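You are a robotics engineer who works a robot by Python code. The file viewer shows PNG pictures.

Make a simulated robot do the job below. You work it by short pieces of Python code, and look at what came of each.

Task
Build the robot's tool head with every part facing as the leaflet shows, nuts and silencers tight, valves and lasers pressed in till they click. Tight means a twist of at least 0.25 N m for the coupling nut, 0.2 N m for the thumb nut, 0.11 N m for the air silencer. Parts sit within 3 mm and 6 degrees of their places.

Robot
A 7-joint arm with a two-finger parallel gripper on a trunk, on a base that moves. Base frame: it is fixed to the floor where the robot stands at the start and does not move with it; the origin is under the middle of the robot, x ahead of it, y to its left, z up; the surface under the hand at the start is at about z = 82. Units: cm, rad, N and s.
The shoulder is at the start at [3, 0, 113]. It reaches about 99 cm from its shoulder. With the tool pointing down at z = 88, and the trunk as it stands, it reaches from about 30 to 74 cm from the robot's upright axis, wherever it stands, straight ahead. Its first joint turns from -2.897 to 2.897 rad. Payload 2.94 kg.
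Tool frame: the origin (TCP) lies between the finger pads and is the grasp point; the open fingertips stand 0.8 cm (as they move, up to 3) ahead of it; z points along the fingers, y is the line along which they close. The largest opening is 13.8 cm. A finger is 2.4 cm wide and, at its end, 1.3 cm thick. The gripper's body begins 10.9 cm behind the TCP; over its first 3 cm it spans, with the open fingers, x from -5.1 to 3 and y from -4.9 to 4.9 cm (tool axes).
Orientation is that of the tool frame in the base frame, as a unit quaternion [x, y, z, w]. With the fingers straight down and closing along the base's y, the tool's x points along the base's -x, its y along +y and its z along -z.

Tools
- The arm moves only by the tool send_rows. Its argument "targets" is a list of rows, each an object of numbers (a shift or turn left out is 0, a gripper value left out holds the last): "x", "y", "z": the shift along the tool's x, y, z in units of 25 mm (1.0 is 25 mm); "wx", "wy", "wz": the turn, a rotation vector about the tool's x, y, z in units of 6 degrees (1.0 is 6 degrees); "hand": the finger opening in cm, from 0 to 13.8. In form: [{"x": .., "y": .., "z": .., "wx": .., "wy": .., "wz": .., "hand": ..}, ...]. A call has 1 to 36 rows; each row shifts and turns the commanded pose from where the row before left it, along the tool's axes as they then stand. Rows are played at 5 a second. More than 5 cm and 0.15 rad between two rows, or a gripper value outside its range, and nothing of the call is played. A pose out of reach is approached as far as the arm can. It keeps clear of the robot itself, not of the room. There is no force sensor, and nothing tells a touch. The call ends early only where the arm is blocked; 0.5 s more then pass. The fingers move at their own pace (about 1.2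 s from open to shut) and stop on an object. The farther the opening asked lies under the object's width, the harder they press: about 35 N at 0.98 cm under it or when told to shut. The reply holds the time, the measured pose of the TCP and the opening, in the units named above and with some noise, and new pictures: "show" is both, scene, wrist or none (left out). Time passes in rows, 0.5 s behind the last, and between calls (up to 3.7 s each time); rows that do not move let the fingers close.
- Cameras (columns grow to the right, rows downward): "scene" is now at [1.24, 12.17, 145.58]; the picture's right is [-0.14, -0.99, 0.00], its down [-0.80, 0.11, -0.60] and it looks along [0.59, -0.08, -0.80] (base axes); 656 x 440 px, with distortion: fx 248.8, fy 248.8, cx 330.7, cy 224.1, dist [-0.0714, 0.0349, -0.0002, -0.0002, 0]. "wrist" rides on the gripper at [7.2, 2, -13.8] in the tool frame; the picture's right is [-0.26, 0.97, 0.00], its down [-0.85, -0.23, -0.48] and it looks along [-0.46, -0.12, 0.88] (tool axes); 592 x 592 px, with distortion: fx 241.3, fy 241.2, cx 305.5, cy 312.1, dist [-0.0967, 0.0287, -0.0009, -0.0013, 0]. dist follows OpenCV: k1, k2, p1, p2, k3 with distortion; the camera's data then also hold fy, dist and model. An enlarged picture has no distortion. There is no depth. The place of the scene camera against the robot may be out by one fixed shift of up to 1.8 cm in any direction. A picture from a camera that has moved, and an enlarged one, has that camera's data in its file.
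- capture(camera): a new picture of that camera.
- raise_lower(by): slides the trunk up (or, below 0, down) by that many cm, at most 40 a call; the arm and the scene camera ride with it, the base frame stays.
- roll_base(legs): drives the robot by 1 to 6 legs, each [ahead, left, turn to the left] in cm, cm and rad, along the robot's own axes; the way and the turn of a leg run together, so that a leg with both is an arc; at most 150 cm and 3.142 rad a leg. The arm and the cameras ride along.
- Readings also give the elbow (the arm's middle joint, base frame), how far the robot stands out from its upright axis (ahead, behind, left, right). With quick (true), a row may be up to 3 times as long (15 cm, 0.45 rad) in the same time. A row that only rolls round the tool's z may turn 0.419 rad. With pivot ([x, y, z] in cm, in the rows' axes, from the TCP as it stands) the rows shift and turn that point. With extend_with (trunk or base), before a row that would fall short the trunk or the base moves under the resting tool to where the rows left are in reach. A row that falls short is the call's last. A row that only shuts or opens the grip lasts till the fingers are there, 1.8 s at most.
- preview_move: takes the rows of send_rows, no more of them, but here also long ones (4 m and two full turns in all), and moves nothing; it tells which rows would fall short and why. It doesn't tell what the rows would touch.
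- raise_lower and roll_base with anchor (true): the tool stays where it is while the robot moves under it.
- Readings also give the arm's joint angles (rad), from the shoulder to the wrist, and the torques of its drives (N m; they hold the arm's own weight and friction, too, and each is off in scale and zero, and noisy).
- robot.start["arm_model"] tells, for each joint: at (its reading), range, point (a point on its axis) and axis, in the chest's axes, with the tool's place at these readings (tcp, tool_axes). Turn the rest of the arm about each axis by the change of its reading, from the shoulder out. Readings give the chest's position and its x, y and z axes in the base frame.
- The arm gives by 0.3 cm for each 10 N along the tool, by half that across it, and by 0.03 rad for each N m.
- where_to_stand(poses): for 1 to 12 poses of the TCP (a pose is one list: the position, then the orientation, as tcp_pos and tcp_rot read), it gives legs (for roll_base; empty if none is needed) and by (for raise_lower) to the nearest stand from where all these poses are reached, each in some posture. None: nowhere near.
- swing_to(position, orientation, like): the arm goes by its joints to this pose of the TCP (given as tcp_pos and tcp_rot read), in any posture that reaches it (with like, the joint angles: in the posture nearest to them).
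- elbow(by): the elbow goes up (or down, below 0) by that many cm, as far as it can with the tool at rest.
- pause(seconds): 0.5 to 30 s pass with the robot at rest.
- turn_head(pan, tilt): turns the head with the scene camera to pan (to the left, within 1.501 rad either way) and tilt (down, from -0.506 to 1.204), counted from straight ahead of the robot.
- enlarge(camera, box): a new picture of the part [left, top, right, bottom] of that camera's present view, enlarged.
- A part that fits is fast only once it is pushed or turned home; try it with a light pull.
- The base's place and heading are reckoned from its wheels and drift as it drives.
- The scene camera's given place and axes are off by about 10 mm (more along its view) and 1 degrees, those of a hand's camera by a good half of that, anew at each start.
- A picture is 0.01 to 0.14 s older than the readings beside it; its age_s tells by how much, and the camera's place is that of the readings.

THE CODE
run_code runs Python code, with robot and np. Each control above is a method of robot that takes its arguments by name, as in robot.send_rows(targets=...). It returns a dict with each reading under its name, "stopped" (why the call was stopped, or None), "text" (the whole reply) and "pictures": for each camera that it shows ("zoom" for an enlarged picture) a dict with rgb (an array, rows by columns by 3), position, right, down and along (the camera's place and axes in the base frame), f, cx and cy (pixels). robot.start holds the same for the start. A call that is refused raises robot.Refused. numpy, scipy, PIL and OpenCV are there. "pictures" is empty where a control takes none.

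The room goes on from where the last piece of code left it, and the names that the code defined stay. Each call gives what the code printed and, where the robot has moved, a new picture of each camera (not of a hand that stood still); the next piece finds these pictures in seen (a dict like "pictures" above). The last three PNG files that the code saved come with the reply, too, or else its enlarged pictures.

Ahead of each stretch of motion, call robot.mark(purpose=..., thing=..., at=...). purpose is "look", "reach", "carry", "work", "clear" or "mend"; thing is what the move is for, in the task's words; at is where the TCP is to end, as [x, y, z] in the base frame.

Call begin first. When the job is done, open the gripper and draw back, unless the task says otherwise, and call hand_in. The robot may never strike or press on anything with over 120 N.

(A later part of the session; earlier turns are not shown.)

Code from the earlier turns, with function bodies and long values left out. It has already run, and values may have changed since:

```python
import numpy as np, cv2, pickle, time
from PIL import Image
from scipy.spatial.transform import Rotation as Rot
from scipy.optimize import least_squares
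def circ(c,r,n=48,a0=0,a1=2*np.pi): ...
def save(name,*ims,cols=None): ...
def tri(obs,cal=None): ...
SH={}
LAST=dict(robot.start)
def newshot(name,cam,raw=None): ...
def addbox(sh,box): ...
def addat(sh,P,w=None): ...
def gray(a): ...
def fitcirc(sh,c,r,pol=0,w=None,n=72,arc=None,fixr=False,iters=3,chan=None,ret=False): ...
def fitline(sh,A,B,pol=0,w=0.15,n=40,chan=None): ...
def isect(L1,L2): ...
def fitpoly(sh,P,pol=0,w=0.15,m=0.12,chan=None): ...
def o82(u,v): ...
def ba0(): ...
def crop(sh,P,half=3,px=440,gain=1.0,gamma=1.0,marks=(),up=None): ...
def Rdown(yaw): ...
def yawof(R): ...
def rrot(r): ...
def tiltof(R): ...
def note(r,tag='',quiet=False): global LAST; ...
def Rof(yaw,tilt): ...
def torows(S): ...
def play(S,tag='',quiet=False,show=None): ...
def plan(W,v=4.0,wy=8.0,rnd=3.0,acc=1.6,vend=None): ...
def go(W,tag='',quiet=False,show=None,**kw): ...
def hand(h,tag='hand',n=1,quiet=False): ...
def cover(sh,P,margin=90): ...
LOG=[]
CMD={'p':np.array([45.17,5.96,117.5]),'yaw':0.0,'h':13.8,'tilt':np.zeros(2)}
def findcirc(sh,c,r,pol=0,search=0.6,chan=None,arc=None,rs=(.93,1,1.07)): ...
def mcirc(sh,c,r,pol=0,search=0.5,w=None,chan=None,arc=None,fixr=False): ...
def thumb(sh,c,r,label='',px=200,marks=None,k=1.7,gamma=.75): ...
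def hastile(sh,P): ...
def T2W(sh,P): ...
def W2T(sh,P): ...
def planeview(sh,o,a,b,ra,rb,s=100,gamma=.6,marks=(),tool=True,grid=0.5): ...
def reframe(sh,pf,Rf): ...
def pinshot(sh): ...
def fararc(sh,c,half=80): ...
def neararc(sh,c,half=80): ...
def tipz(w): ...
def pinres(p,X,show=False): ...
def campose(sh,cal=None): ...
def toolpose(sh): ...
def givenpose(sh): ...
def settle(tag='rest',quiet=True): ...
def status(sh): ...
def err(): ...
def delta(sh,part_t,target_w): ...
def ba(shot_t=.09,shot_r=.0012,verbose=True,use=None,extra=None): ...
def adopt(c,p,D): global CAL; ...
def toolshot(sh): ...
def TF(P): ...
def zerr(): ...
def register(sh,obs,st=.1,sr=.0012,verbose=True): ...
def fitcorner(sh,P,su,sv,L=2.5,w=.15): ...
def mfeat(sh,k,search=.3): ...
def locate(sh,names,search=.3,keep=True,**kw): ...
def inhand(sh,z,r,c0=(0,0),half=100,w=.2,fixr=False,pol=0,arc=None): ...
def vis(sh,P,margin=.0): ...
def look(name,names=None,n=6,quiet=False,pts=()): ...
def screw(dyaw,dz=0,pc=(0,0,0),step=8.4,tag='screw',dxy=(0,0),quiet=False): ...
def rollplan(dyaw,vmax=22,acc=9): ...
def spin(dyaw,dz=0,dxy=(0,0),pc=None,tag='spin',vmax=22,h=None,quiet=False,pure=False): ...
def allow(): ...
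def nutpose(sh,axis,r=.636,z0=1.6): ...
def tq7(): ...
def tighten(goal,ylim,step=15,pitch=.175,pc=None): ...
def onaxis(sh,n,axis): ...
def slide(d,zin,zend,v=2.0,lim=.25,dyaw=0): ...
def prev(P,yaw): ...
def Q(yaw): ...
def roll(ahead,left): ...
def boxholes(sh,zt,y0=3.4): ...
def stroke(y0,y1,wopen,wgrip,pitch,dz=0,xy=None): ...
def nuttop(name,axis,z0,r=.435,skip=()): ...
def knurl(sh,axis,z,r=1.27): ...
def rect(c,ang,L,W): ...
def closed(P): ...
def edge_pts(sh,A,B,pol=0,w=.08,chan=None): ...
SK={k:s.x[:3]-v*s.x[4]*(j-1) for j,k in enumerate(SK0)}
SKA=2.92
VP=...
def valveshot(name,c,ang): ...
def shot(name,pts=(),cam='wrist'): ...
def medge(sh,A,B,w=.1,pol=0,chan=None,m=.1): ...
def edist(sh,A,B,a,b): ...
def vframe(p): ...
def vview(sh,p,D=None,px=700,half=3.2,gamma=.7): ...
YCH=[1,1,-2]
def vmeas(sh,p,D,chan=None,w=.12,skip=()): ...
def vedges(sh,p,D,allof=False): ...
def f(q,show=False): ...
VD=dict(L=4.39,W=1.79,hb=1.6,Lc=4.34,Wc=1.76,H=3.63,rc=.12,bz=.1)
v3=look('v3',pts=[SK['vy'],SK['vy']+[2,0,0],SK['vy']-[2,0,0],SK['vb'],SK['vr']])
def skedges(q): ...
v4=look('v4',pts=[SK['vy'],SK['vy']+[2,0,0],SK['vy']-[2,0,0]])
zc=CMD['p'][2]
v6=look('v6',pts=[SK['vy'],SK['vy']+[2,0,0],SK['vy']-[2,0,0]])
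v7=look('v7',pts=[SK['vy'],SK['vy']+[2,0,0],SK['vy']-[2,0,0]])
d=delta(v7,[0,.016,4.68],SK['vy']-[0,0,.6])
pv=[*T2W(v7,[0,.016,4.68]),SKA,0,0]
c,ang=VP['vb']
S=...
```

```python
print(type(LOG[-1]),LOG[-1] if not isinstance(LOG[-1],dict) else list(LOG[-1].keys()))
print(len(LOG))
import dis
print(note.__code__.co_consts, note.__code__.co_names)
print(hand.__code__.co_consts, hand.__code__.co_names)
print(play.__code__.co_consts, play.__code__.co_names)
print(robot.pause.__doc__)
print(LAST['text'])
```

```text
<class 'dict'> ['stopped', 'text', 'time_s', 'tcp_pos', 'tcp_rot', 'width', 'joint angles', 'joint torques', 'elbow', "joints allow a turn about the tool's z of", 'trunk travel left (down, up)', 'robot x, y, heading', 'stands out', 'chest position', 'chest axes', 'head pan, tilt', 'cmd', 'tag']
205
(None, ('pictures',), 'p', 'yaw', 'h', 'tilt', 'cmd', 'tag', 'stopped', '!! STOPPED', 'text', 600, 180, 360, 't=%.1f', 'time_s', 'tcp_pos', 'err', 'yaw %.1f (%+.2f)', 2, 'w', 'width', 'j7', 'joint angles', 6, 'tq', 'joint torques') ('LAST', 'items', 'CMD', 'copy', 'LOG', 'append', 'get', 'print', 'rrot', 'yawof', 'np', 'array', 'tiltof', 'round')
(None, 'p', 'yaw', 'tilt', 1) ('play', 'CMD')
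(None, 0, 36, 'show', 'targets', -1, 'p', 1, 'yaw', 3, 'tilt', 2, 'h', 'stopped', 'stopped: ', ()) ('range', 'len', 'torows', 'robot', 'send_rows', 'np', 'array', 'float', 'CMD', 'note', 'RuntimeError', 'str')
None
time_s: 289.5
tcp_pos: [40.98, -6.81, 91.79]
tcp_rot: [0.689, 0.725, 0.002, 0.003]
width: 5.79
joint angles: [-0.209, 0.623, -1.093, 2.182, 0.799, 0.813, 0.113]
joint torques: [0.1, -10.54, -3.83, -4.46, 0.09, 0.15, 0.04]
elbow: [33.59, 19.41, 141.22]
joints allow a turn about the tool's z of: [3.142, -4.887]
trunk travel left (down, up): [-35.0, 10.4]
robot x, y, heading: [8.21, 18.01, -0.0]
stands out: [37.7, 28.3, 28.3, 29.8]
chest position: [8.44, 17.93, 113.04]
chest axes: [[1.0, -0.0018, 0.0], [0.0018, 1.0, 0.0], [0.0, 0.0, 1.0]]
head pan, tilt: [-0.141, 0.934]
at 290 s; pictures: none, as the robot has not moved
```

```python
pc_=None
for L in LOG[-75:]:
    c_=L['cmd']; p_=np.array(c_['p'] if isinstance(c_,dict) else c_[0]); 
    print('%6.1f %-12s cmd %s dz %6.2f err %s w %5.2f chest z %.2f tq %s'%(L['time_s'],L['tag'][:12],np.round(p_,2),0 if pc_ is None else p_[2]-pc_[2],np.round(np.array(L['tcp_pos'])-p_,2),L['width'],L['chest position'][2],L['joint torques'][:6])); pc_=p_
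```

```text
dz   0.05 err [-0.05 -0.09 -0.15] w  3.55 chest z 113.06 tq [0.46, -7.63, 5.61, -3.69, 0.08, 0.13]
 213.1 grip         cmd [40.8  13.32 94.95] dz   0.00 err [-0.09 -0.06 -0.16] w  2.65 chest z 113.06 tq [0.64, -7.97, 5.31, -4.58, -0.22, 0.26]
 215.1 screw        cmd [40.8  13.32 94.9 ] dz  -0.05 err [-0.19 -0.08 -0.13] w  2.65 chest z 113.01 tq [0.24, -7.31, 1.65, -5.37, 0.25, -0.33]
 215.6 rest         cmd [40.8  13.32 94.9 ] dz   0.00 err [-0.19 -0.08 -0.13] w  2.65 chest z 113.02 tq [0.78, -6.86, 2.44, -5.67, 0.41, -0.5]
 216.1 twist        cmd [40.79 13.33 94.9 ] dz   0.00 err [-0.16 -0.04 -0.14] w  2.69 chest z 113.02 tq [0.2, -7.29, 1.8, -5.0, 0.42, 0.05]
 216.6 open         cmd [40.79 13.33 94.9 ] dz   0.00 err [-0.16 -0.04 -0.14] w  3.76 chest z 113.02 tq [-0.17, -7.6, 1.96, -4.79, 0.11, 0.11]
 220.3 over tn2     cmd [74.06 -7.94 87.08] dz  -7.82 err [-0.22 -0.23 -0.18] w  3.76 chest z 112.88 tq [0.63, -21.83, 5.52, -4.85, 0.28, -0.01]
 220.8 rest         cmd [74.06 -7.94 87.08] dz   0.00 err [-0.22 -0.25 -0.15] w  3.76 chest z 112.87 tq [0.21, -21.84, 5.67, -5.32, 0.28, 0.1]
 221.5 at nut       cmd [74.27 -7.72 85.33] dz  -1.74 err [-0.18 -0.22 -0.18] w  3.76 chest z 112.88 tq [-0.24, -21.5, 5.07, -5.39, 0.22, 0.03]
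 222.2 grip         cmd [74.27 -7.72 85.33] dz   0.00 err [-0.18 -0.23 -0.18] w  2.49 chest z 112.87 tq [0.2, -21.83, 5.45, -4.95, 0.31, 0.04]
 225.8 over stud    cmd [47.63 13.28 97.  ] dz  11.67 err [-0.38 -0.36 -0.13] w  2.49 chest z 113.03 tq [-0.19, -8.83, 3.5, -5.4, 0.14, -0.1]
 226.3 rest         cmd [47.63 13.28 97.  ] dz   0.00 err [-0.38 -0.36 -0.09] w  2.49 chest z 113.03 tq [0.18, -8.71, 3.67, -5.76, 0.24, -0.01]
 226.9 centre       cmd [47.64 13.34 96.65] dz  -0.35 err [ 0.08 -0.12 -0.04] w  2.49 chest z 113.03 tq [0.5, -9.39, 3.74, -5.07, 0.19, -0.12]
 227.4 rest         cmd [47.64 13.34 96.65] dz   0.00 err [ 0.08 -0.14 -0.06] w  2.49 chest z 113.03 tq [-0.05, -8.58, 3.75, -5.53, 0.2, 0.0]
 228.2 enter        cmd [47.56 13.45 95.86] dz  -0.79 err [ 0.07 -0.06 -0.15] w  2.49 chest z 113.03 tq [0.67, -9.46, 4.32, -5.16, 0.32, -0.01]
 228.7 to thread    cmd [47.56 13.45 95.19] dz  -0.67 err [ 0.05 -0.03 -0.04] w  2.49 chest z 113.03 tq [-0.46, -8.58, 4.0, -5.52, 0.23, -0.45]
 229.2 rest         cmd [47.56 13.45 95.19] dz   0.00 err [ 0.04 -0.03 -0.04] w  2.49 chest z 113.03 tq [0.02, -8.86, 3.98, -4.66, 0.26, -0.35]
 229.8 loosen       cmd [47.56 13.45 95.19] dz   0.00 err [-0.08 -0.08 -0.06] w  3.68 chest z 113.02 tq [-0.32, -8.95, 3.65, -5.56, 0.12, -0.09]
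 232.8 upright, bac cmd [47.55 13.75 95.33] dz   0.14 err [ 0.14 -0.1  -0.12] w  3.68 chest z 113.00 tq [-0.12, -10.02, 6.42, -4.35, 0.19, 0.18]
 233.6 grip         cmd [47.55 13.75 95.33] dz   0.00 err [ 0.13 -0.1  -0.12] w  2.62 chest z 113.00 tq [-0.01, -10.14, 6.59, -4.13, 0.12, 0.09]
 237.6 screw        cmd [47.55 13.75 95.12] dz  -0.21 err [ 0.12 -0.12 -0.08] w  2.62 chest z 113.06 tq [-0.97, -12.64, 1.17, -6.3, 0.42, -0.4]
 238.1 rest         cmd [47.55 13.75 95.12] dz   0.00 err [ 0.12 -0.11 -0.08] w  2.62 chest z 113.06 tq [-0.74, -11.92, 1.59, -6.78, 0.53, -0.37]
 238.6 loosen       cmd [47.55 13.75 95.12] dz   0.00 err [ 0.02  0.03 -0.07] w  3.60 chest z 113.06 tq [0.63, -11.63, 0.85, -5.2, 0.07, 0.05]
 242.7 back         cmd [47.49 13.74 95.2 ] dz   0.08 err [ 0.03  0.04 -0.2 ] w  3.60 chest z 113.00 tq [-0.07, -9.89, 6.18, -4.29, 0.1, 0.09]
 243.4 grip         cmd [47.49 13.74 95.2 ] dz   0.00 err [ 0.2   0.03 -0.24] w  2.47 chest z 112.99 tq [-0.82, -10.39, 7.14, -3.55, 0.48, -0.17]
 247.6 screw        cmd [47.49 13.74 95.07] dz  -0.13 err [ 0.19 -0.1  -0.23] w  2.47 chest z 113.02 tq [-0.61, -11.56, 0.36, -4.5, 0.24, 0.45]
 248.4 loosen       cmd [47.49 13.74 95.07] dz   0.00 err [ 0.01  0.04 -0.2 ] w  3.58 chest z 113.02 tq [-0.22, -11.96, 0.1, -5.81, -0.03, 0.19]
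 252.3 back         cmd [47.49 13.74 95.15] dz   0.08 err [ 0.05  0.01 -0.25] w  3.58 chest z 113.00 tq [0.01, -9.35, 4.73, -4.91, 0.07, 0.15]
 253.0 grip         cmd [47.49 13.74 95.15] dz   0.00 err [-0.06 -0.04 -0.31] w  2.68 chest z 113.00 tq [-1.11, -9.75, 5.8, -4.59, 0.57, -0.32]
 257.2 screw        cmd [47.49 13.74 95.02] dz  -0.13 err [ 0.13 -0.09 -0.19] w  2.68 chest z 112.98 tq [-1.17, -11.5, 0.73, -6.44, 0.7, -0.2]
 257.9 loosen       cmd [47.49 13.74 95.02] dz   0.00 err [ 0.2   0.08 -0.22] w  3.63 chest z 112.98 tq [0.43, -11.57, 0.02, -5.38, 0.06, 0.08]
 262.0 back         cmd [47.49 13.74 95.1 ] dz   0.08 err [ 0.23  0.03 -0.34] w  3.63 chest z 113.04 tq [-0.09, -9.4, 4.36, -5.06, 0.12, 0.14]
 262.7 grip         cmd [47.49 13.74 95.1 ] dz   0.00 err [ 0.24  0.03 -0.35] w  2.61 chest z 113.04 tq [-0.17, -10.06, 4.85, -4.82, 0.16, 0.09]
 266.3 screw        cmd [47.49 13.74 94.99] dz  -0.11 err [ 0.03 -0.01 -0.36] w  2.60 chest z 112.98 tq [0.39, -11.18, -0.44, -5.97, -0.1, -0.67]
 267.1 tighten      cmd [47.49 13.74 94.98] dz  -0.01 err [ 0.06 -0.01 -0.35] w  2.60 chest z 112.98 tq [-0.03, -12.05, 0.21, -5.44, 0.3, 0.01]
 267.7 twist        cmd [47.5  13.74 94.98] dz   0.00 err [ 0.06 -0.02 -0.35] w  2.60 chest z 112.98 tq [0.12, -11.34, -0.28, -5.64, 0.52, 0.11]
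 268.5 open         cmd [47.5  13.74 94.98] dz   0.00 err [ 0.06 -0.02 -0.35] w  3.83 chest z 112.98 tq [0.14, -11.64, -0.01, -5.46, 0.09, 0.07]
 269.8 up           cmd [47.63 13.74 98.  ] dz   3.02 err [-0.   -0.09 -0.14] w  5.76 chest z 112.98 tq [0.07, -10.65, 0.56, -6.03, 0.1, 0.16]
 271.9 rolled       cmd [49.18 28.91 98.  ] dz   0.00 err [ 0.07  0.11 -0.13] w  5.76 chest z 112.98 tq [0.5, -11.66, 0.64, -5.49, 0.18, 0.0]
 272.4 rest         cmd [49.18 28.91 98.  ] dz   0.00 err [ 0.08  0.15 -0.13] w  5.76 chest z 112.98 tq [0.08, -11.34, 0.43, -5.96, 0.1, 0.09]
 275.3 over yellow  cmd [35.5  34.05 88.9 ] dz  -9.10 err [ 0.32  0.24 -0.18] w  5.76 chest z 112.98 tq [-0.12, -8.5, 0.73, -3.64, -0.03, 0.17]
 275.8 rest         cmd [35.5  34.05 88.9 ] dz   0.00 err [ 0.33  0.23 -0.18] w  5.76 chest z 112.98 tq [0.06, -8.91, 0.81, -3.44, 0.08, 0.09]
 276.8 at valve     cmd [35.14 33.72 86.79] dz  -2.11 err [ 0.3   0.21 -0.26] w  5.76 chest z 112.98 tq [-0.28, -9.04, 0.28, -3.04, 0.0, -0.02]
 277.5 grip         cmd [35.14 33.72 86.79] dz   0.00 err [ 0.32  0.22 -0.26] w  4.39 chest z 112.98 tq [-0.13, -9.23, 0.72, -2.81, 0.09, 0.12]
 283.2 over socket  cmd [41.01 -6.88 93.13] dz   6.34 err [ 0.22  0.18 -0.04] w  4.39 chest z 113.00 tq [0.21, -10.43, -3.59, -4.39, 0.17, 0.05]
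 283.7 rest         cmd [41.01 -6.88 93.13] dz   0.00 err [ 0.21  0.2  -0.06] w  4.39 chest z 113.00 tq [0.23, -9.83, -3.94, -4.76, 0.07, 0.17]
 284.4 corr         cmd [40.92 -7.03 92.75] dz  -0.38 err [ 0.29  0.16 -0.17] w  4.39 chest z 113.00 tq [0.0, -9.63, -3.86, -4.48, 0.17, -0.03]
 284.9 rest         cmd [40.92 -7.03 92.75] dz   0.00 err [ 0.29  0.17 -0.18] w  4.39 chest z 113.00 tq [0.27, -10.3, -3.87, -4.47, 0.08, 0.12]
 285.5 enter        cmd [40.82 -7.06 92.  ] dz  -0.75 err [0.29 0.17 0.01] w  4.39 chest z 112.90 tq [0.6, -9.91, -3.23, -3.45, -0.09, 0.28]
 286.0 rest         cmd [40.82 -7.06 92.  ] dz   0.00 err [0.29 0.17 0.01] w  4.39 chest z 112.90 tq [1.0, -9.69, -3.86, -3.04, -0.18, -0.01]
 286.6 press        cmd [40.82 -7.06 91.15] dz  -0.85 err [0.29 0.17 0.86] w  4.39 chest z 112.96 tq [1.8, -4.04, -0.68, 0.94, -0.33, -0.57]
 287.1 rest         cmd [40.82 -7.06 91.15] dz   0.00 err [0.29 0.17 0.86] w  4.39 chest z 112.93 tq [1.57, -5.05, -1.17, 0.72, -0.3, -0.56]
 287.8 pull         cmd [40.82 -7.06 92.33] dz   1.18 err [ 0.29  0.17 -0.32] w  4.39 chest z 112.85 tq [0.5, -12.15, -5.39, -4.16, -0.61, 0.51]
 288.3 rest         cmd [40.82 -7.06 92.33] dz   0.00 err [ 0.29  0.17 -0.32] w  4.39 chest z 112.90 tq [0.83, -11.12, -5.41, -4.2, -0.54, 0.57]
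 288.7 relax        cmd [40.82 -7.06 91.98] dz  -0.35 err [0.29 0.17 0.03] w  4.39 chest z 113.06 tq [1.16, -9.04, -4.06, -3.06, -0.51, 0.28]
 289.5 hand         cmd [40.82 -7.06 91.98] dz   0.00 err [ 0.16  0.25 -0.19] w  5.79 chest z 113.04 tq [0.1, -10.54, -3.83, -4.46, 0.09, 0.15]
at 290 s; pictures: none, as the robot has not moved
```

```python
AM=robot.start['arm_model']; print(AM if len(str(AM))<2500 else str(AM)[:2500])
```

```text
{'at': [-0.36582, 0.1206, -0.24801, 1.65649, 0.03037, 1.36816, 0.11327], 'range': [[-2.86234, 2.86234], [-1.46608, 2.05949], [-2.56563, 2.56563], [0.03491, 2.56563], [-2.86234, 2.86234], [-2.00713, 2.00713], [-3.00197, 3.00197]], 'point': [[3.0, 0.0, -14.0], [3.0, 0.0, 0.0], [4.22, 0.47, 10.72], [10.42, 1.94, 35.34], [21.99, 3.37, 36.43], [45.16, 6.01, 31.65], [45.16, 6.01, 24.65]], 'axis': [[0.0, 0.0, -1.0], [-0.3576, 0.9339, 0.0], [0.1124, 0.0431, 0.9927], [-0.1192, 0.9924, -0.0295], [0.9733, 0.1109, -0.2012], [-0.1132, 0.9936, 0.0001], [0.0, 0.0001, -1.0]], 'slides': [False, False, False, False, False, False, False], 'tcp': [45.16, 6.01, 4.45], 'tool_axes': [[-1.0, -0.0001, 0.0], [-0.0001, 1.0, 0.0001], [0.0, 0.0001, -1.0]]}
at 290 s; pictures: none, as the robot has not moved
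```

```python
def jac(L):
    q=np.array(L['joint angles'])-AM['at']; P=np.array(AM['point'],float); A=np.array(AM['axis'],float); t=np.array(AM['tcp'],float)
    for i in range(7):
        R=Rot.from_rotvec(A[i]/np.linalg.norm(A[i])*q[i]).as_matrix()
        P[i+1:]=(P[i+1:]-P[i])@R.T+P[i]; A[i+1:]=A[i+1:]@R.T; t=R@(t-P[i])+P[i]
    return np.array([[*np.cross(A[i],(t-P[i])/100),*A[i]] for i in range(7)])
def force(tq,tq0,L=None,below=4.0):
    """force (N) that the tool exerts, base axes, taken to act `below` cm under the TCP"""
    J=jac(L or LAST); B=J[:,:3]+np.cross(J[:,3:],[0,0,-below/100]); w=1/np.array([.4,.4,.4,.4,.15,.15,1])
    d=np.array(tq)-tq0; F=np.linalg.lstsq(B*w[:,None],d*w,rcond=None)[0]; return np.round(F,1),np.round(d-B@F,2)
def tqs(n=6):
    return np.mean([robot.capture(camera='wrist')['joint torques'] for i in range(n)],0)
r=robot.capture(camera='wrist'); print([k for k in r])
T=lambda *i:np.mean([LOG[j]['joint torques'] for j in i],0)
t0=T(-1,-9,-10,-11,-12)
for nm,ix in (('enter',(-8,-7)),('press',(-6,-5)),('pull',(-4,-3)),('relax',(-2,))): print(nm,[LOG[j]['tag'] for j in ix],force(T(*ix),t0))
```

```text
['stopped', 'text', 'taken', 'pictures']
enter ['enter', 'rest'] (array([-1.3,  0.1, -1.7]), array([ 0.32, -0.38,  0.18,  0.3 ,  0.05, -0.04, -0.03]))
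press ['press', 'rest'] (array([ -1.9,  -2.3, -22.9]), array([ 0.36, -0.45,  0.06,  0.47,  0.11, -0.05, -0.06]))
pull ['pull', 'rest'] (array([-3.3,  1.1,  8.5]), array([-0.  , -0.24,  0.07,  0.22,  0.01, -0.05, -0.01]))
relax ['relax'] (array([-2.9, -0. , -1.3]), array([ 0.27,  0.08,  0.03, -0.13,  0.03,  0.05, -0.02]))
at 290 s; pictures: none, as the robot has not moved
```

```python
play(S,'over blue'); settle()
c,ang=VP['vb']
v8=valveshot('v8',c,ang); status(v8)
pv=[c[0],c[1],81.9,ang,0,0]
save('b.png',vview(v8,pv,px=1000,half=3.6))
```

```text
over blue t=294.6 p [72.61 49.69 90.37] err [0.16 0.29 0.07] yaw -15.5 (-0.01) tilt [ 0.1  -0.13] w 5.79 j7 0.522 tq [-0.19, -23.31, -3.07, -5.28, 0.08, 0.02, 0.04]
 v8 tool [72.729 49.75  90.341] -cmd [0.279 0.35  0.041] given-cmd [0.338 0.231 0.022] read-cmd [0.22 0.47 0.06] yaw -15.57 tilt [ 0.23 -0.14] w 5.79
at 295 s; pictures: scene, wrist, b.png
```

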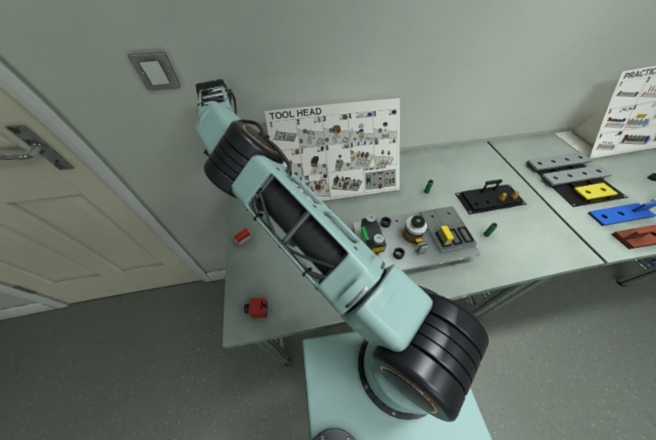

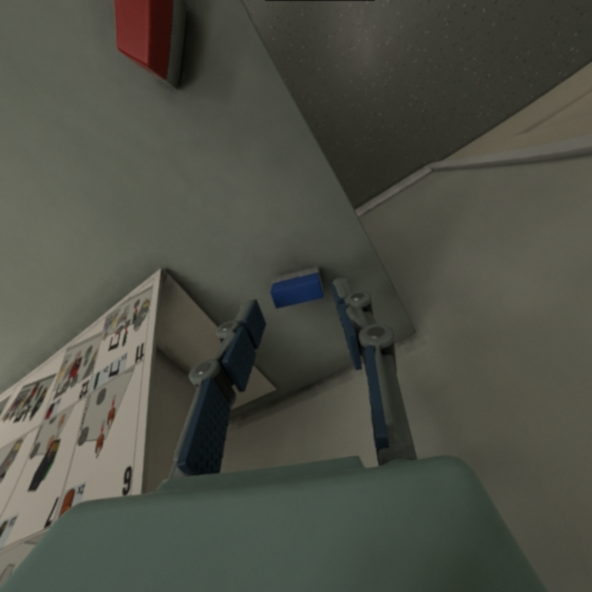

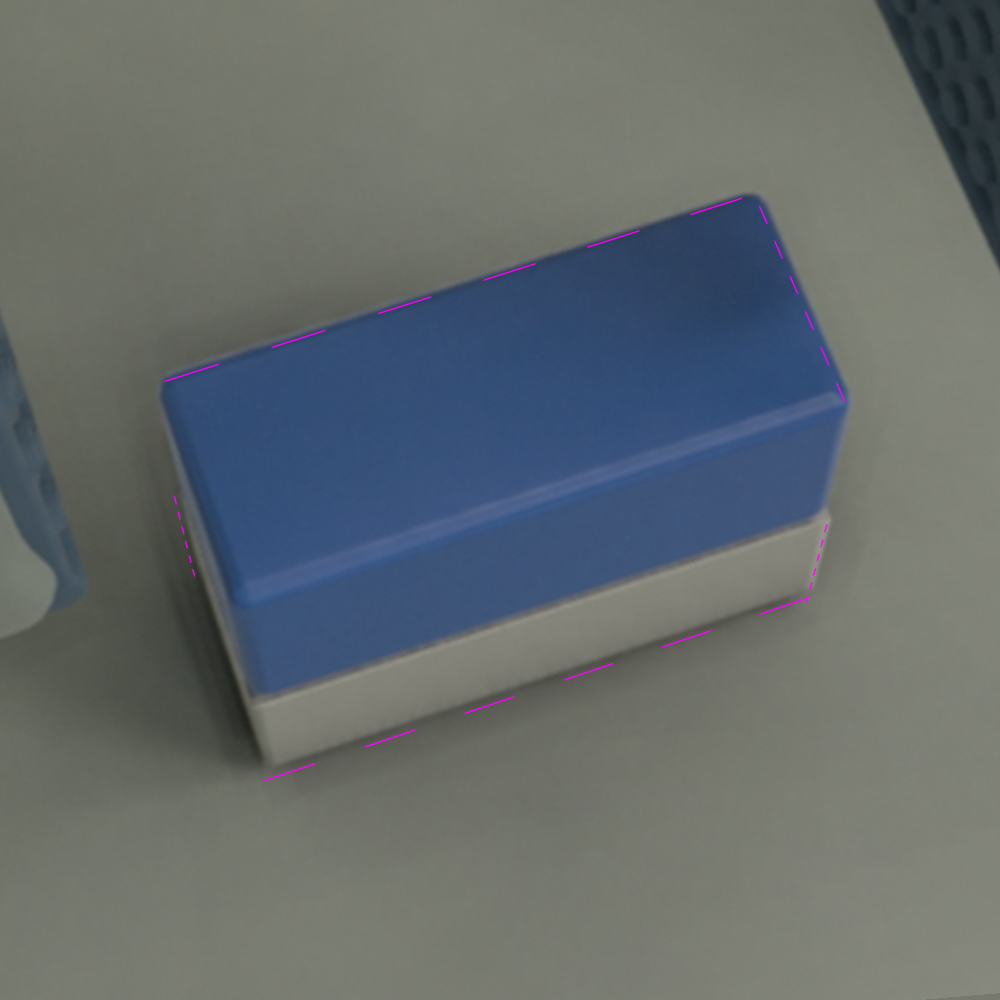

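```python
def vfit(sh,p,chan,free=(0,1,3),skip=(),its=3,verbose=True):
    p=np.array(p,float); free=list(free)
    for it in range(its):
        M=vmeas(sh,p,VD,chan,w=.16 if it==0 else .08,skip=skip)
        def f(x):
            q=p.copy(); q[free]=x; E=vedges(sh,q,VD,True)
            return np.concatenate([edist(sh,*E[k],a,b) for k,(a,b,_) in M.items()]+[(x-p[free])*.003])
        s=least_squares(f,p[free],loss='soft_l1',f_scale=.02); p[free]=s.x
    if verbose: print(np.round(p,3),{k:np.round(s.fun[2*i:2*i+2],3).tolist() for i,k in enumerate(M)})
    return p
BCH=[-1,-1,2]; RCH=[2,-1,-1]
pv=vfit(v8,pv,BCH)
save('b.png',vview(v8,pv,px=800,half=3.6))
z1=robot.enlarge(camera='scene',box=[320,138,402,198])['pictures']['zoom']['rgb']
z2=robot.enlarge(camera='scene',box=[450,170,530,225])['pictures']['zoom']['rgb']
Image.fromarray(z1).resize((1312,int(1312*z1.shape[0]/z1.shape[1])),Image.LANCZOS).save('a.png'); Image.fromarray(z2).resize((1312,int(1312*z2.shape[0]/z2.shape[1])),Image.LANCZOS).save('c.png')
```

```text
[72.784 49.637 81.9   74.312  0.     0.   ] {('top', 0, -1): [0.004, -0.0], ('top', 1, -1): [-0.016, -0.018], ('bot', 1, 1): [0.022, 0.027], ('vert', -1, 1): [0.007, 0.005], ('vert', 1, -1): [-0.002, -0.004]}
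at 295 s; pictures: b.png, a.png, c.png
```

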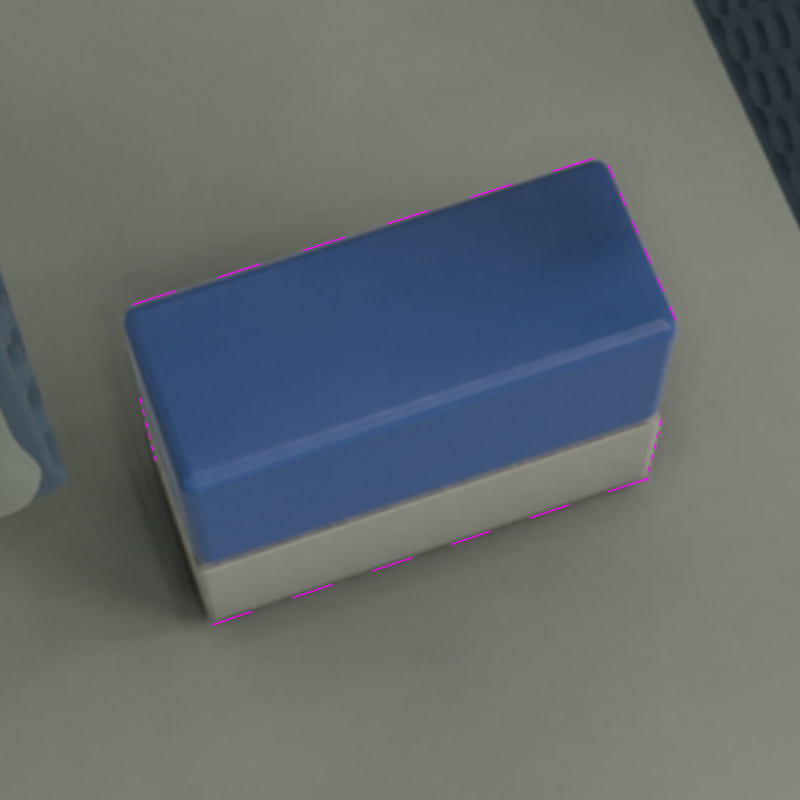

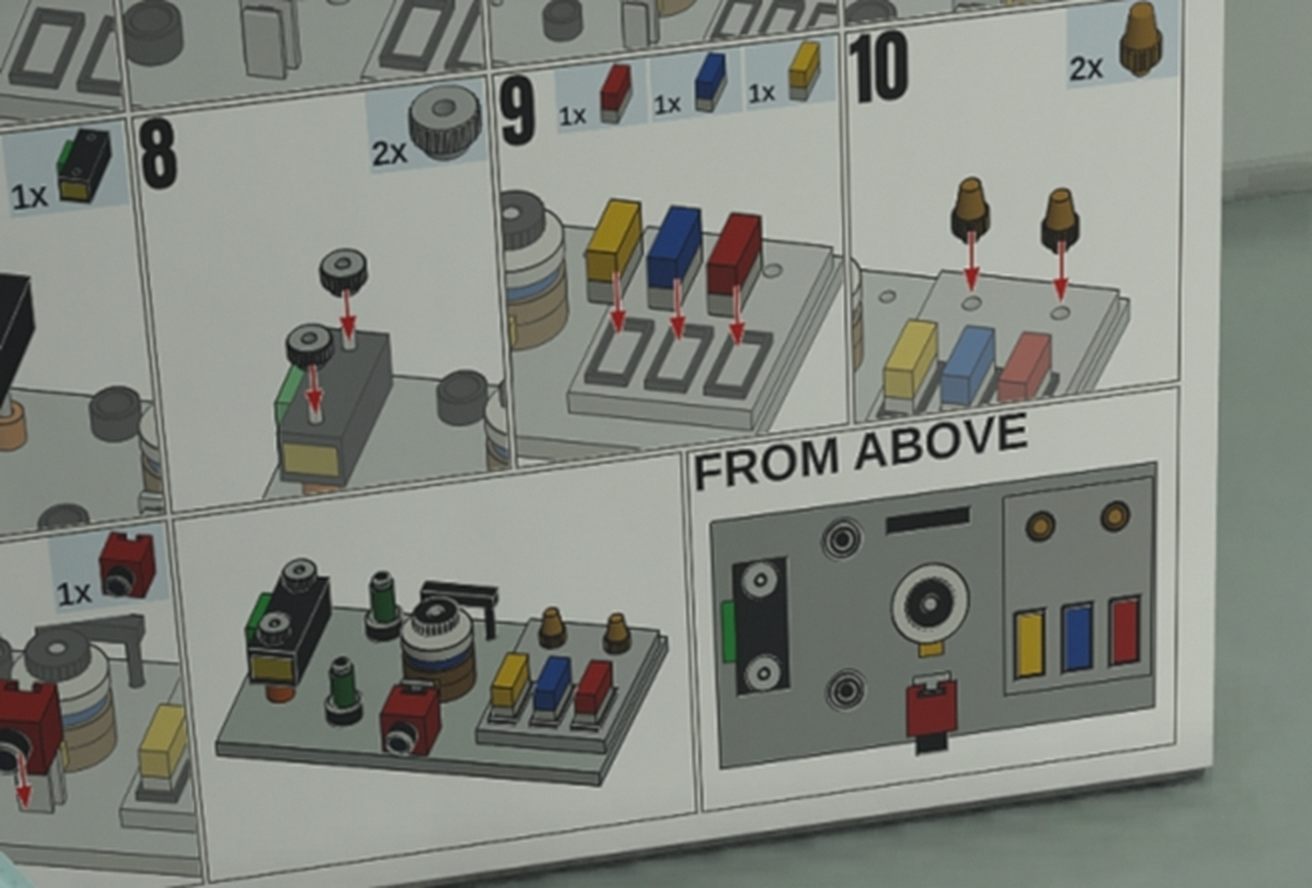

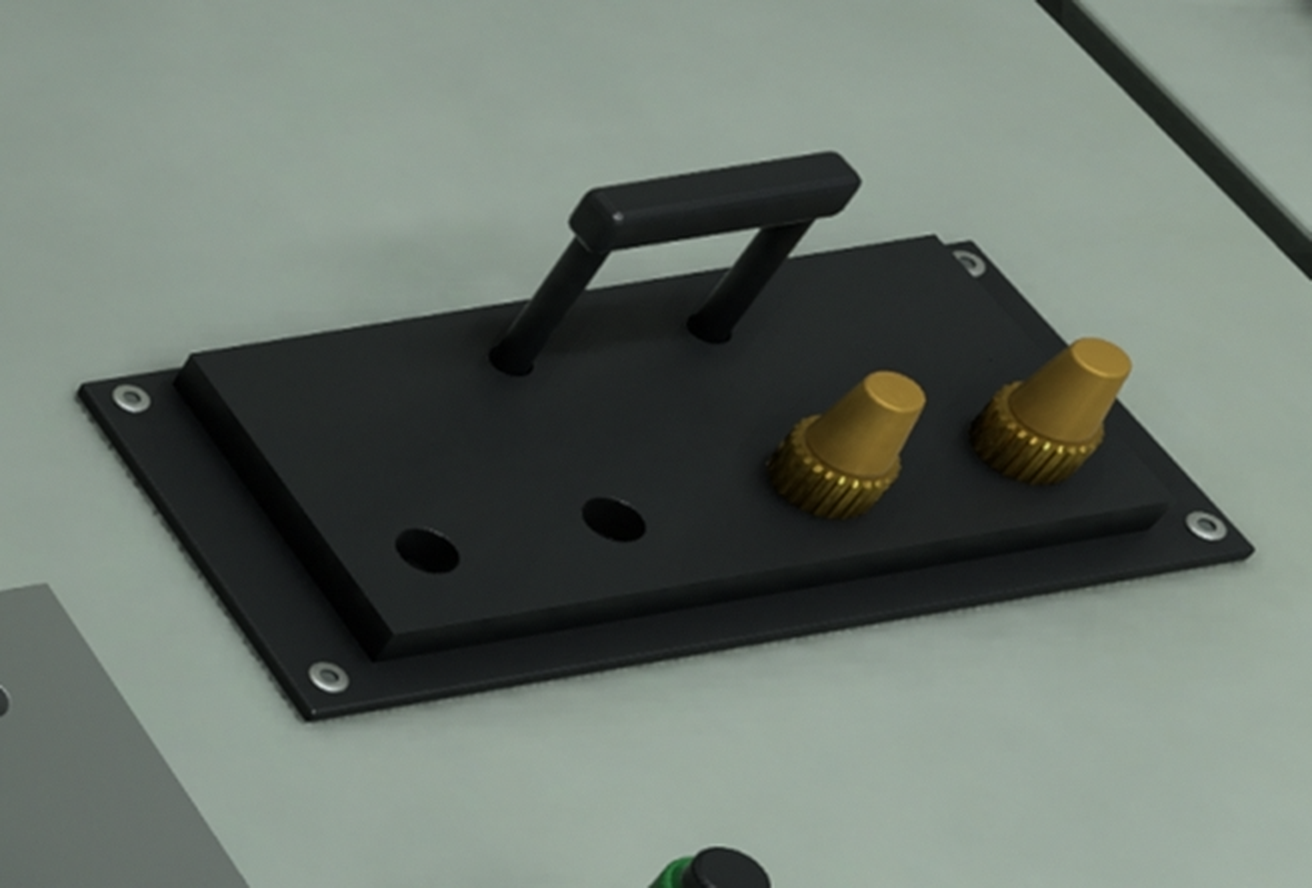

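```python
tp,Rt=toolpose(v8); d=np.array([pv[0],pv[1],81.9+4.68])-tp; print(d)
go([dict(p=CMD['p']+d*[1,1,.4],yaw=CMD['yaw']+(pv[3]-90-yawof(Rot.from_matrix(Rt) if False else Rt)) if False else pv[3]-90+.07,v=1.6,r=.5),dict(z=CMD['p'][2]+d[2],v=1.2)],'at valve')
hand(3.35,'grip')
v9=valveshot('v9',np.array([pv[0],pv[1],85.45]),pv[3]); status(v9)
q=vfit(v9,[*T2W(v9,[0,.016,4.68]),pv[3],0,0],BCH,free=(0,1,2,3),skip=[('vert',-1,1),('vert',1,1),('vert',1,-1)] if False else ())
print(W2T(v9,q[:3]))
save('b.png',vview(v9,q,px=1000))
```

```text
[ 0.055 -0.113 -3.761]
at valve t=296.2 p [72.65 49.41 86.48] err [ 0.145  0.123 -0.059] yaw -15.6 (+0.10) tilt [ 0.1  -0.13] w 5.79 j7 0.511 tq [-0.4, -23.66, -2.94, -5.37, 0.17, 0.02, -0.01]
grip t=296.9 p [72.64 49.42 86.5 ] err [ 0.135  0.133 -0.039] yaw -15.6 (+0.10) tilt [ 0.1  -0.13] w 4.41 j7 0.511 tq [0.21, -23.25, -3.06, -5.31, 0.09, 0.06, 0.04]
 v9 tool [72.647 49.557 86.488] -cmd [ 0.142  0.27  -0.051] given-cmd [ 0.078  0.237 -0.062] read-cmd [ 0.205  0.303 -0.039] yaw -15.64 tilt [ 0.19 -0.14] w 4.41
[72.809 49.387 81.452 74.426  0.     0.   ] {('top', 0, -1): [0.007, 0.005], ('top', 1, -1): [0.014, 0.008], ('bot', 1, 1): [-0.009, -0.01], ('vert', -1, 1): [-0.002, 0.001], ('vert', 1, -1): [0.036, -0.006]}
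[-0.182 -0.112  5.038]
at 297 s; pictures: scene, wrist, b.png
```

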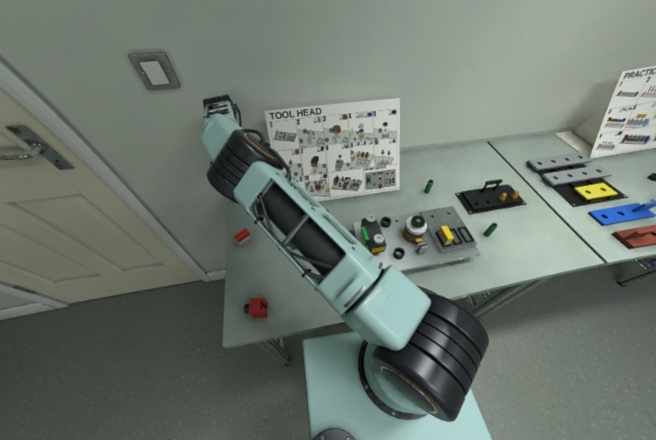

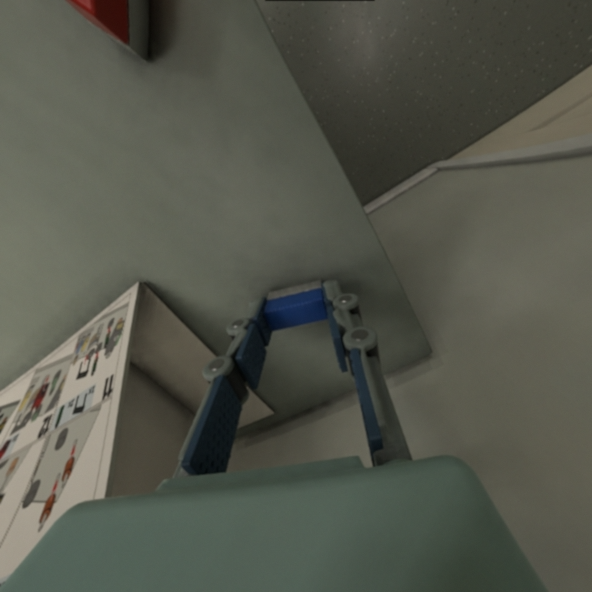

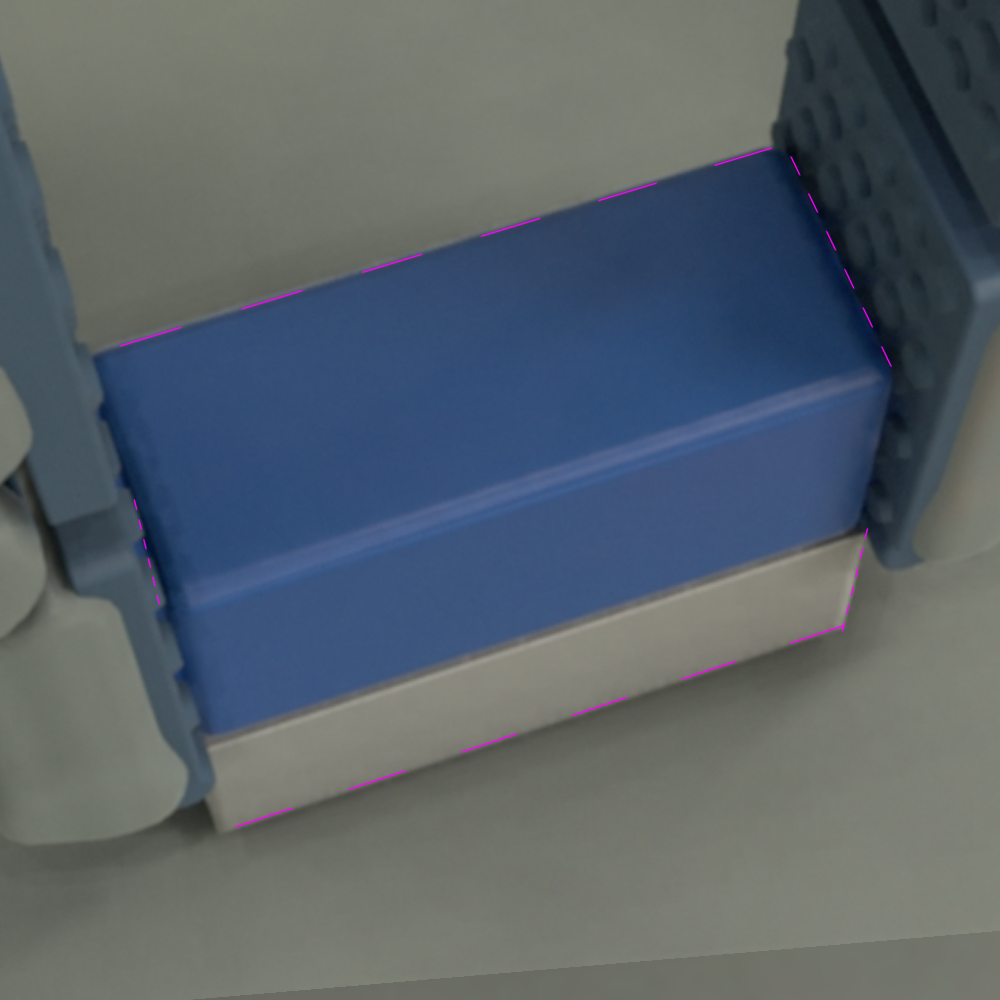

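```python
def vhand(sh,chan,z0=4.68,x0=0.,wz=.05,verbose=True,y0=.016):
    tp,Rt=toolpose(sh); yd=Rt[:,1]; ang=np.degrees(np.arctan2(yd[1],yd[0]))
    Rv=Rt@np.array([[0,1,0],[1,0,0],[0,0,-1.]])
    e=Rot.from_matrix(Rot.from_euler('z',-ang,degrees=True).as_matrix()@Rv).as_euler('xyz',degrees=True)
    P=lambda x:np.array([*T2W(sh,[x[0],y0,x[1]]),ang+x[2],e[0],e[1]])
    x=np.array([x0,z0,0.]); keep=[('top',1,-1),('bot',1,1),('vert',-1,1)]
    for it in range(2):
        M={k:v for k,v in vmeas(sh,P(x),VD,chan,w=.12 if it==0 else .07).items() if k in keep}
        def f(x):
            E=vedges(sh,P(x),VD,True); return np.concatenate([edist(sh,*E[k],a,b) for k,(a,b,_) in M.items()]+[[(x[1]-z0)*wz]])
        s=least_squares(f,x); x=s.x
    if verbose: print(np.round(x,3),{k:np.round(s.fun[2*i:2*i+2],3).tolist() for i,k in enumerate(M)})
    return x,P(x)
vhand(v3,YCH); vhand(v4,YCH); vhand(SH['v2'],YCH)
x,q=vhand(v9,BCH,4.6); vhand(v9,BCH,4.6,wz=1)
save('b.png',vview(v9,q,px=1000))
```

```text
[-0.004  4.682 -0.005] {('top', 1, -1): [-0.013, -0.015], ('bot', 1, 1): [0.023, 0.017], ('vert', -1, 1): [0.022, 0.001]}
[0.337 4.124 0.019] {('top', 1, -1): [0.004, 0.004], ('bot', 1, 1): [-0.004, -0.004]}
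[-0.002  4.679 -0.233] {('top', 1, -1): [-0.009, -0.017], ('bot', 1, 1): [0.019, 0.018], ('vert', -1, 1): [0.012, 0.009]}
[-0.022  4.695  0.039] {('top', 1, -1): [-0.01, -0.018], ('bot', 1, 1): [0.019, 0.019], ('vert', -1, 1): [0.01, 0.011]}
[0.011 4.613 0.157] {('top', 1, -1): [-0.026, -0.028], ('bot', 1, 1): [0.017, 0.024], ('vert', -1, 1): [-0.007, -0.007]}
at 297 s; pictures: b.png
```

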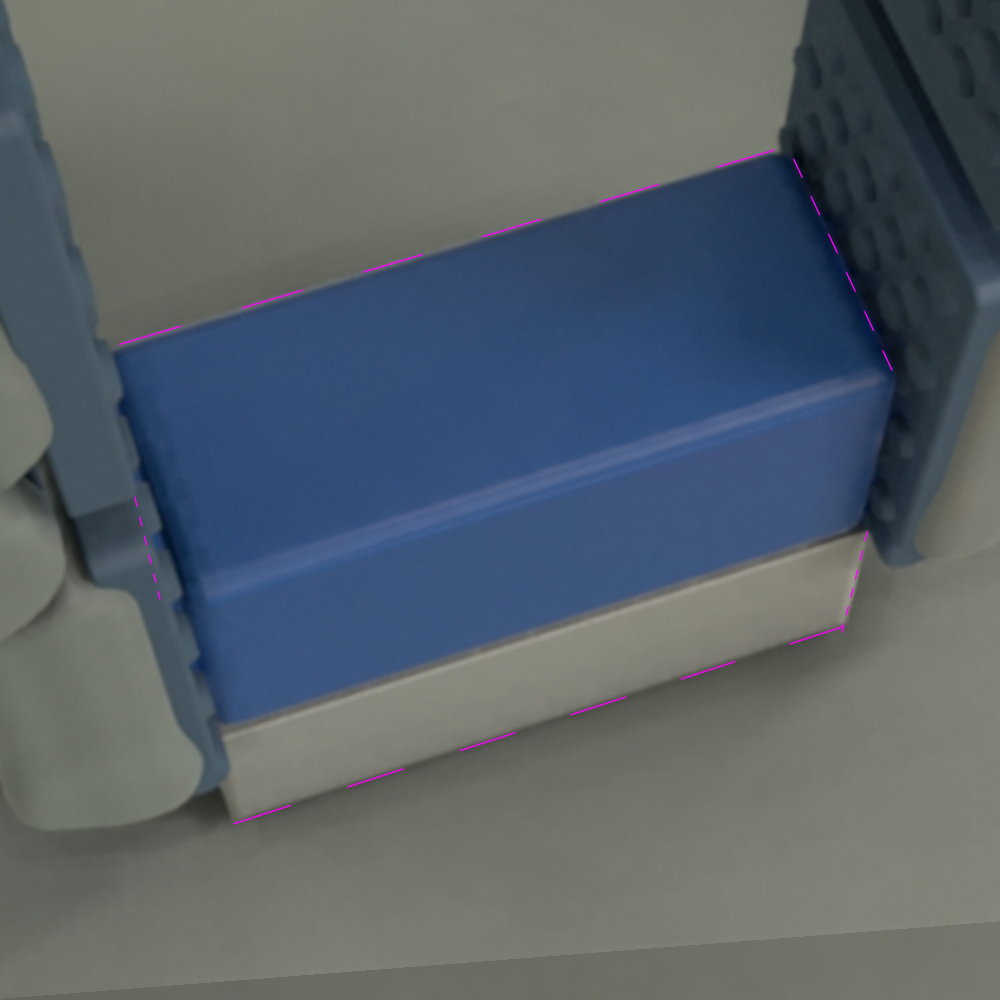

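```python
VT=np.array([-.01,.016,4.66])
robot.mark(purpose='carry',thing='blue valve',at=[41.4,-10.3,91.9])
t=SK['vb']+[0,0,VT[2]+.38]-[.32,.36,-.08]
p0=CMD['p'].copy()
S=plan([dict(z=90.5,v=2.2),dict(p=[p0[0]-2,p0[1]-2.5,96.5],yaw=-18),dict(p=[60,34,100],yaw=-33),dict(p=[t[0]+1,t[1]+3,100],yaw=-85),dict(p=[t[0],t[1],96.8],yaw=-87.15,v=2.4,r=1.5),dict(z=t[2],v=1.5)])
for s_ in S: print(np.round(s_[0],2),round(s_[1],1))
pr=robot.preview_move(targets=torows(S))['text'][:400]; print(pr)
if pr.startswith('every'):
    play(S,'over socket'); settle()
    v10=look('v10',pts=[SK['vb'],SK['vb']+[2,0,0],SK['vb']-[2,0,0],SK['vb']+[0,0,3]])
    x,q=vhand(v10,BCH,4.66,wz=.2); print(delta(v10,VT,SK['vb']),SK['vb']-q[:3],q[3:])
    save('a.png',*v10['ims'],cols=6); save('b.png',vview(v10,q,px=1000))
```

```text
[72.5  49.29 87.81] -15.6
[72.43 49.19 89.95] -15.7
[71.88 48.51 92.37] -16.4
[70.62 46.94 95.5 ] -17.9
[68.57 44.43 97.15] -20.8
[66.11 41.44 97.96] -24.3
[63.66 38.45 98.78] -27.8
[61.22 35.45 99.58] -31.3
[59.22 32.13 99.98] -35.3
[ 57.64  28.51 100.  ] -39.9
[ 56.08  24.88 100.  ] -44.4
[ 54.52  21.25 100.  ] -48.9
[ 52.96  17.61 100.  ] -53.5
[ 51.4   13.98 100.  ] -58.0
[ 49.84  10.35 100.  ] -62.5
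[ 48.28   6.72 100.  ] -67.1
[ 46.73   3.08 100.  ] -71.6
[ 45.17  -0.55 100.  ] -76.1
[ 43.61  -4.18 100.  ] -80.7
[42.34 -7.19 99.72] -84.3
[41.68 -8.98 98.56] -86.0
[ 41.23 -10.3   96.9 ] -86.9
[ 41.12 -10.63  95.53] -87.1
[ 41.12 -10.64  94.05] -87.2
[ 41.12 -10.64  92.95] -87.2
every row is in reach
over socket t=302.4 p [ 41.26 -10.38  92.76] err [ 0.138  0.256 -0.191] yaw -87.2 (-0.01) tilt [ 0.09 -0.4 ] w 4.41 j7 0.089 tq [-0.33, -11.22, -4.5, -4.3, 0.03, 0.01, 0.09]
  ['silL', 'silR', 'hoopR', 'hoopL', 'lasF'] reg v10 5 dp [-0.031  0.001 -0.014] dr [ 0.01 -0.01  0.08] res mm [0.04 0.03 0.02 0.02 0.01]
 v10 tool [ 41.349 -10.169  92.864] -cmd [ 0.227  0.467 -0.086] given-cmd [ 0.257  0.466 -0.073] read-cmd [ 0.188  0.406 -0.231] yaw -87.08 tilt [ 0.11 -0.34] w 4.41
[-0.025  4.69   0.08 ] {('top', 1, -1): [-0.009, -0.012], ('bot', 1, 1): [0.014, 0.012], ('vert', -1, 1): [0.014, -0.002]}
[ 0.068 -0.071 -0.374] [ 0.067 -0.056 -0.344] [ 2.998 -0.344 -0.094]
at 303 s; pictures: scene, wrist, a.png, b.png
```

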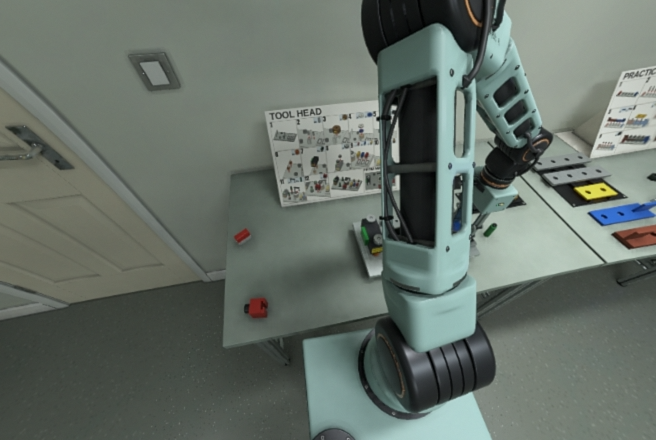

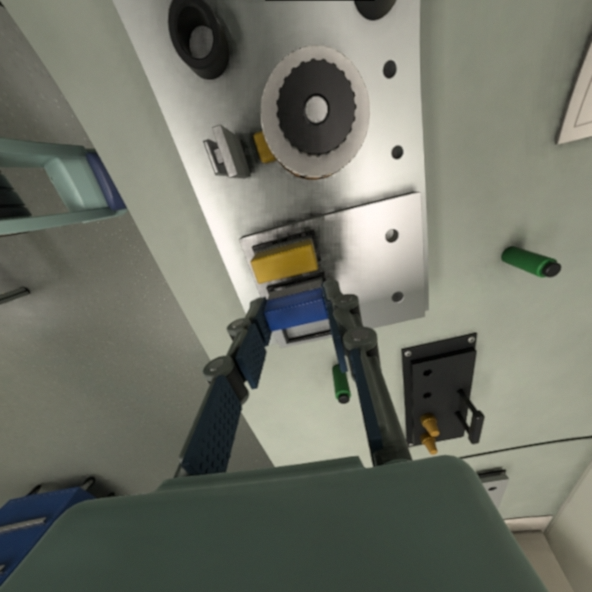

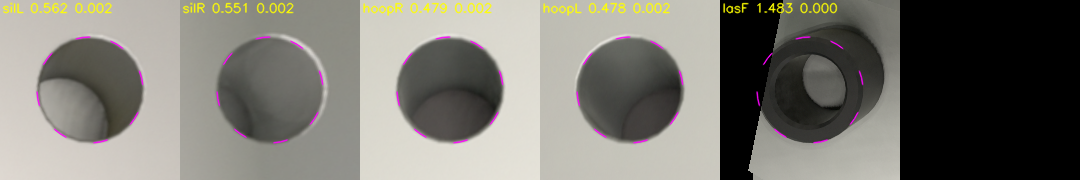

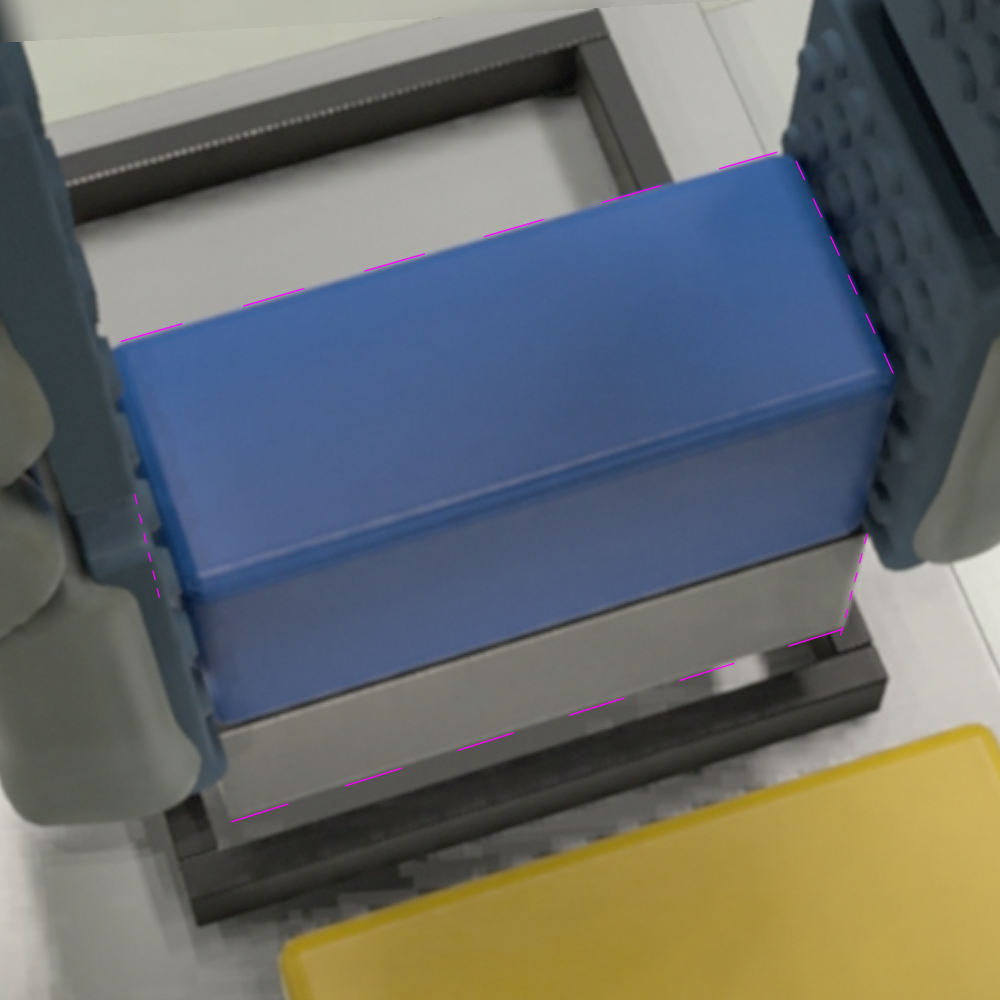

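```python
t0=T(-1,-2); p0=CMD['p'].copy(); VT=np.array([-.02,.016,4.68])
go([dict(p=p0+[.07,-.065,-.1],v=.4,r=.05),dict(z=p0[2]-.95,v=.5)],'enter'); settle()
v11=look('v11',pts=[SK['vb'],SK['vb']+[2,0,0],SK['vb']-[2,0,0],SK['vb']+[0,0,3]])
print(delta(v11,VT,SK['vb']-[0,0,.6]),force(T(-1,-2),t0))
x,q=vhand(v11,BCH,4.68,wz=1,verbose=False); save('b.png',vview(v11,q,px=800))
```

```text
enter t=303.8 p [ 41.37 -10.46  91.91] err [ 0.178  0.241 -0.091] yaw -87.2 (-0.01) tilt [ 0.01 -0.32] w 4.41 j7 0.075 tq [-0.03, -10.7, -4.72, -4.91, 0.07, -0.34, 0.11]
  ['silL', 'silR', 'hoopR', 'hoopL', 'lasF'] reg v11 5 dp [-0.001  0.029  0.053] dr [0.   0.02 0.04] res mm [0.05 0.04 0.01 0.04 0.02]
 v11 tool [ 41.417 -10.232  91.967] -cmd [ 0.225  0.469 -0.034] given-cmd [ 0.226  0.439 -0.086] read-cmd [ 0.248  0.411 -0.091] yaw -87.09 tilt [ 0.02 -0.23] w 4.41
[ 0.006 -0.005 -0.057] (array([ 0.4, -1.7, -1.2]), array([ 0.13, -0.01,  0.04, -0.03,  0.01,  0.01, -0.  ]))
at 304 s; pictures: scene, wrist, b.png
```

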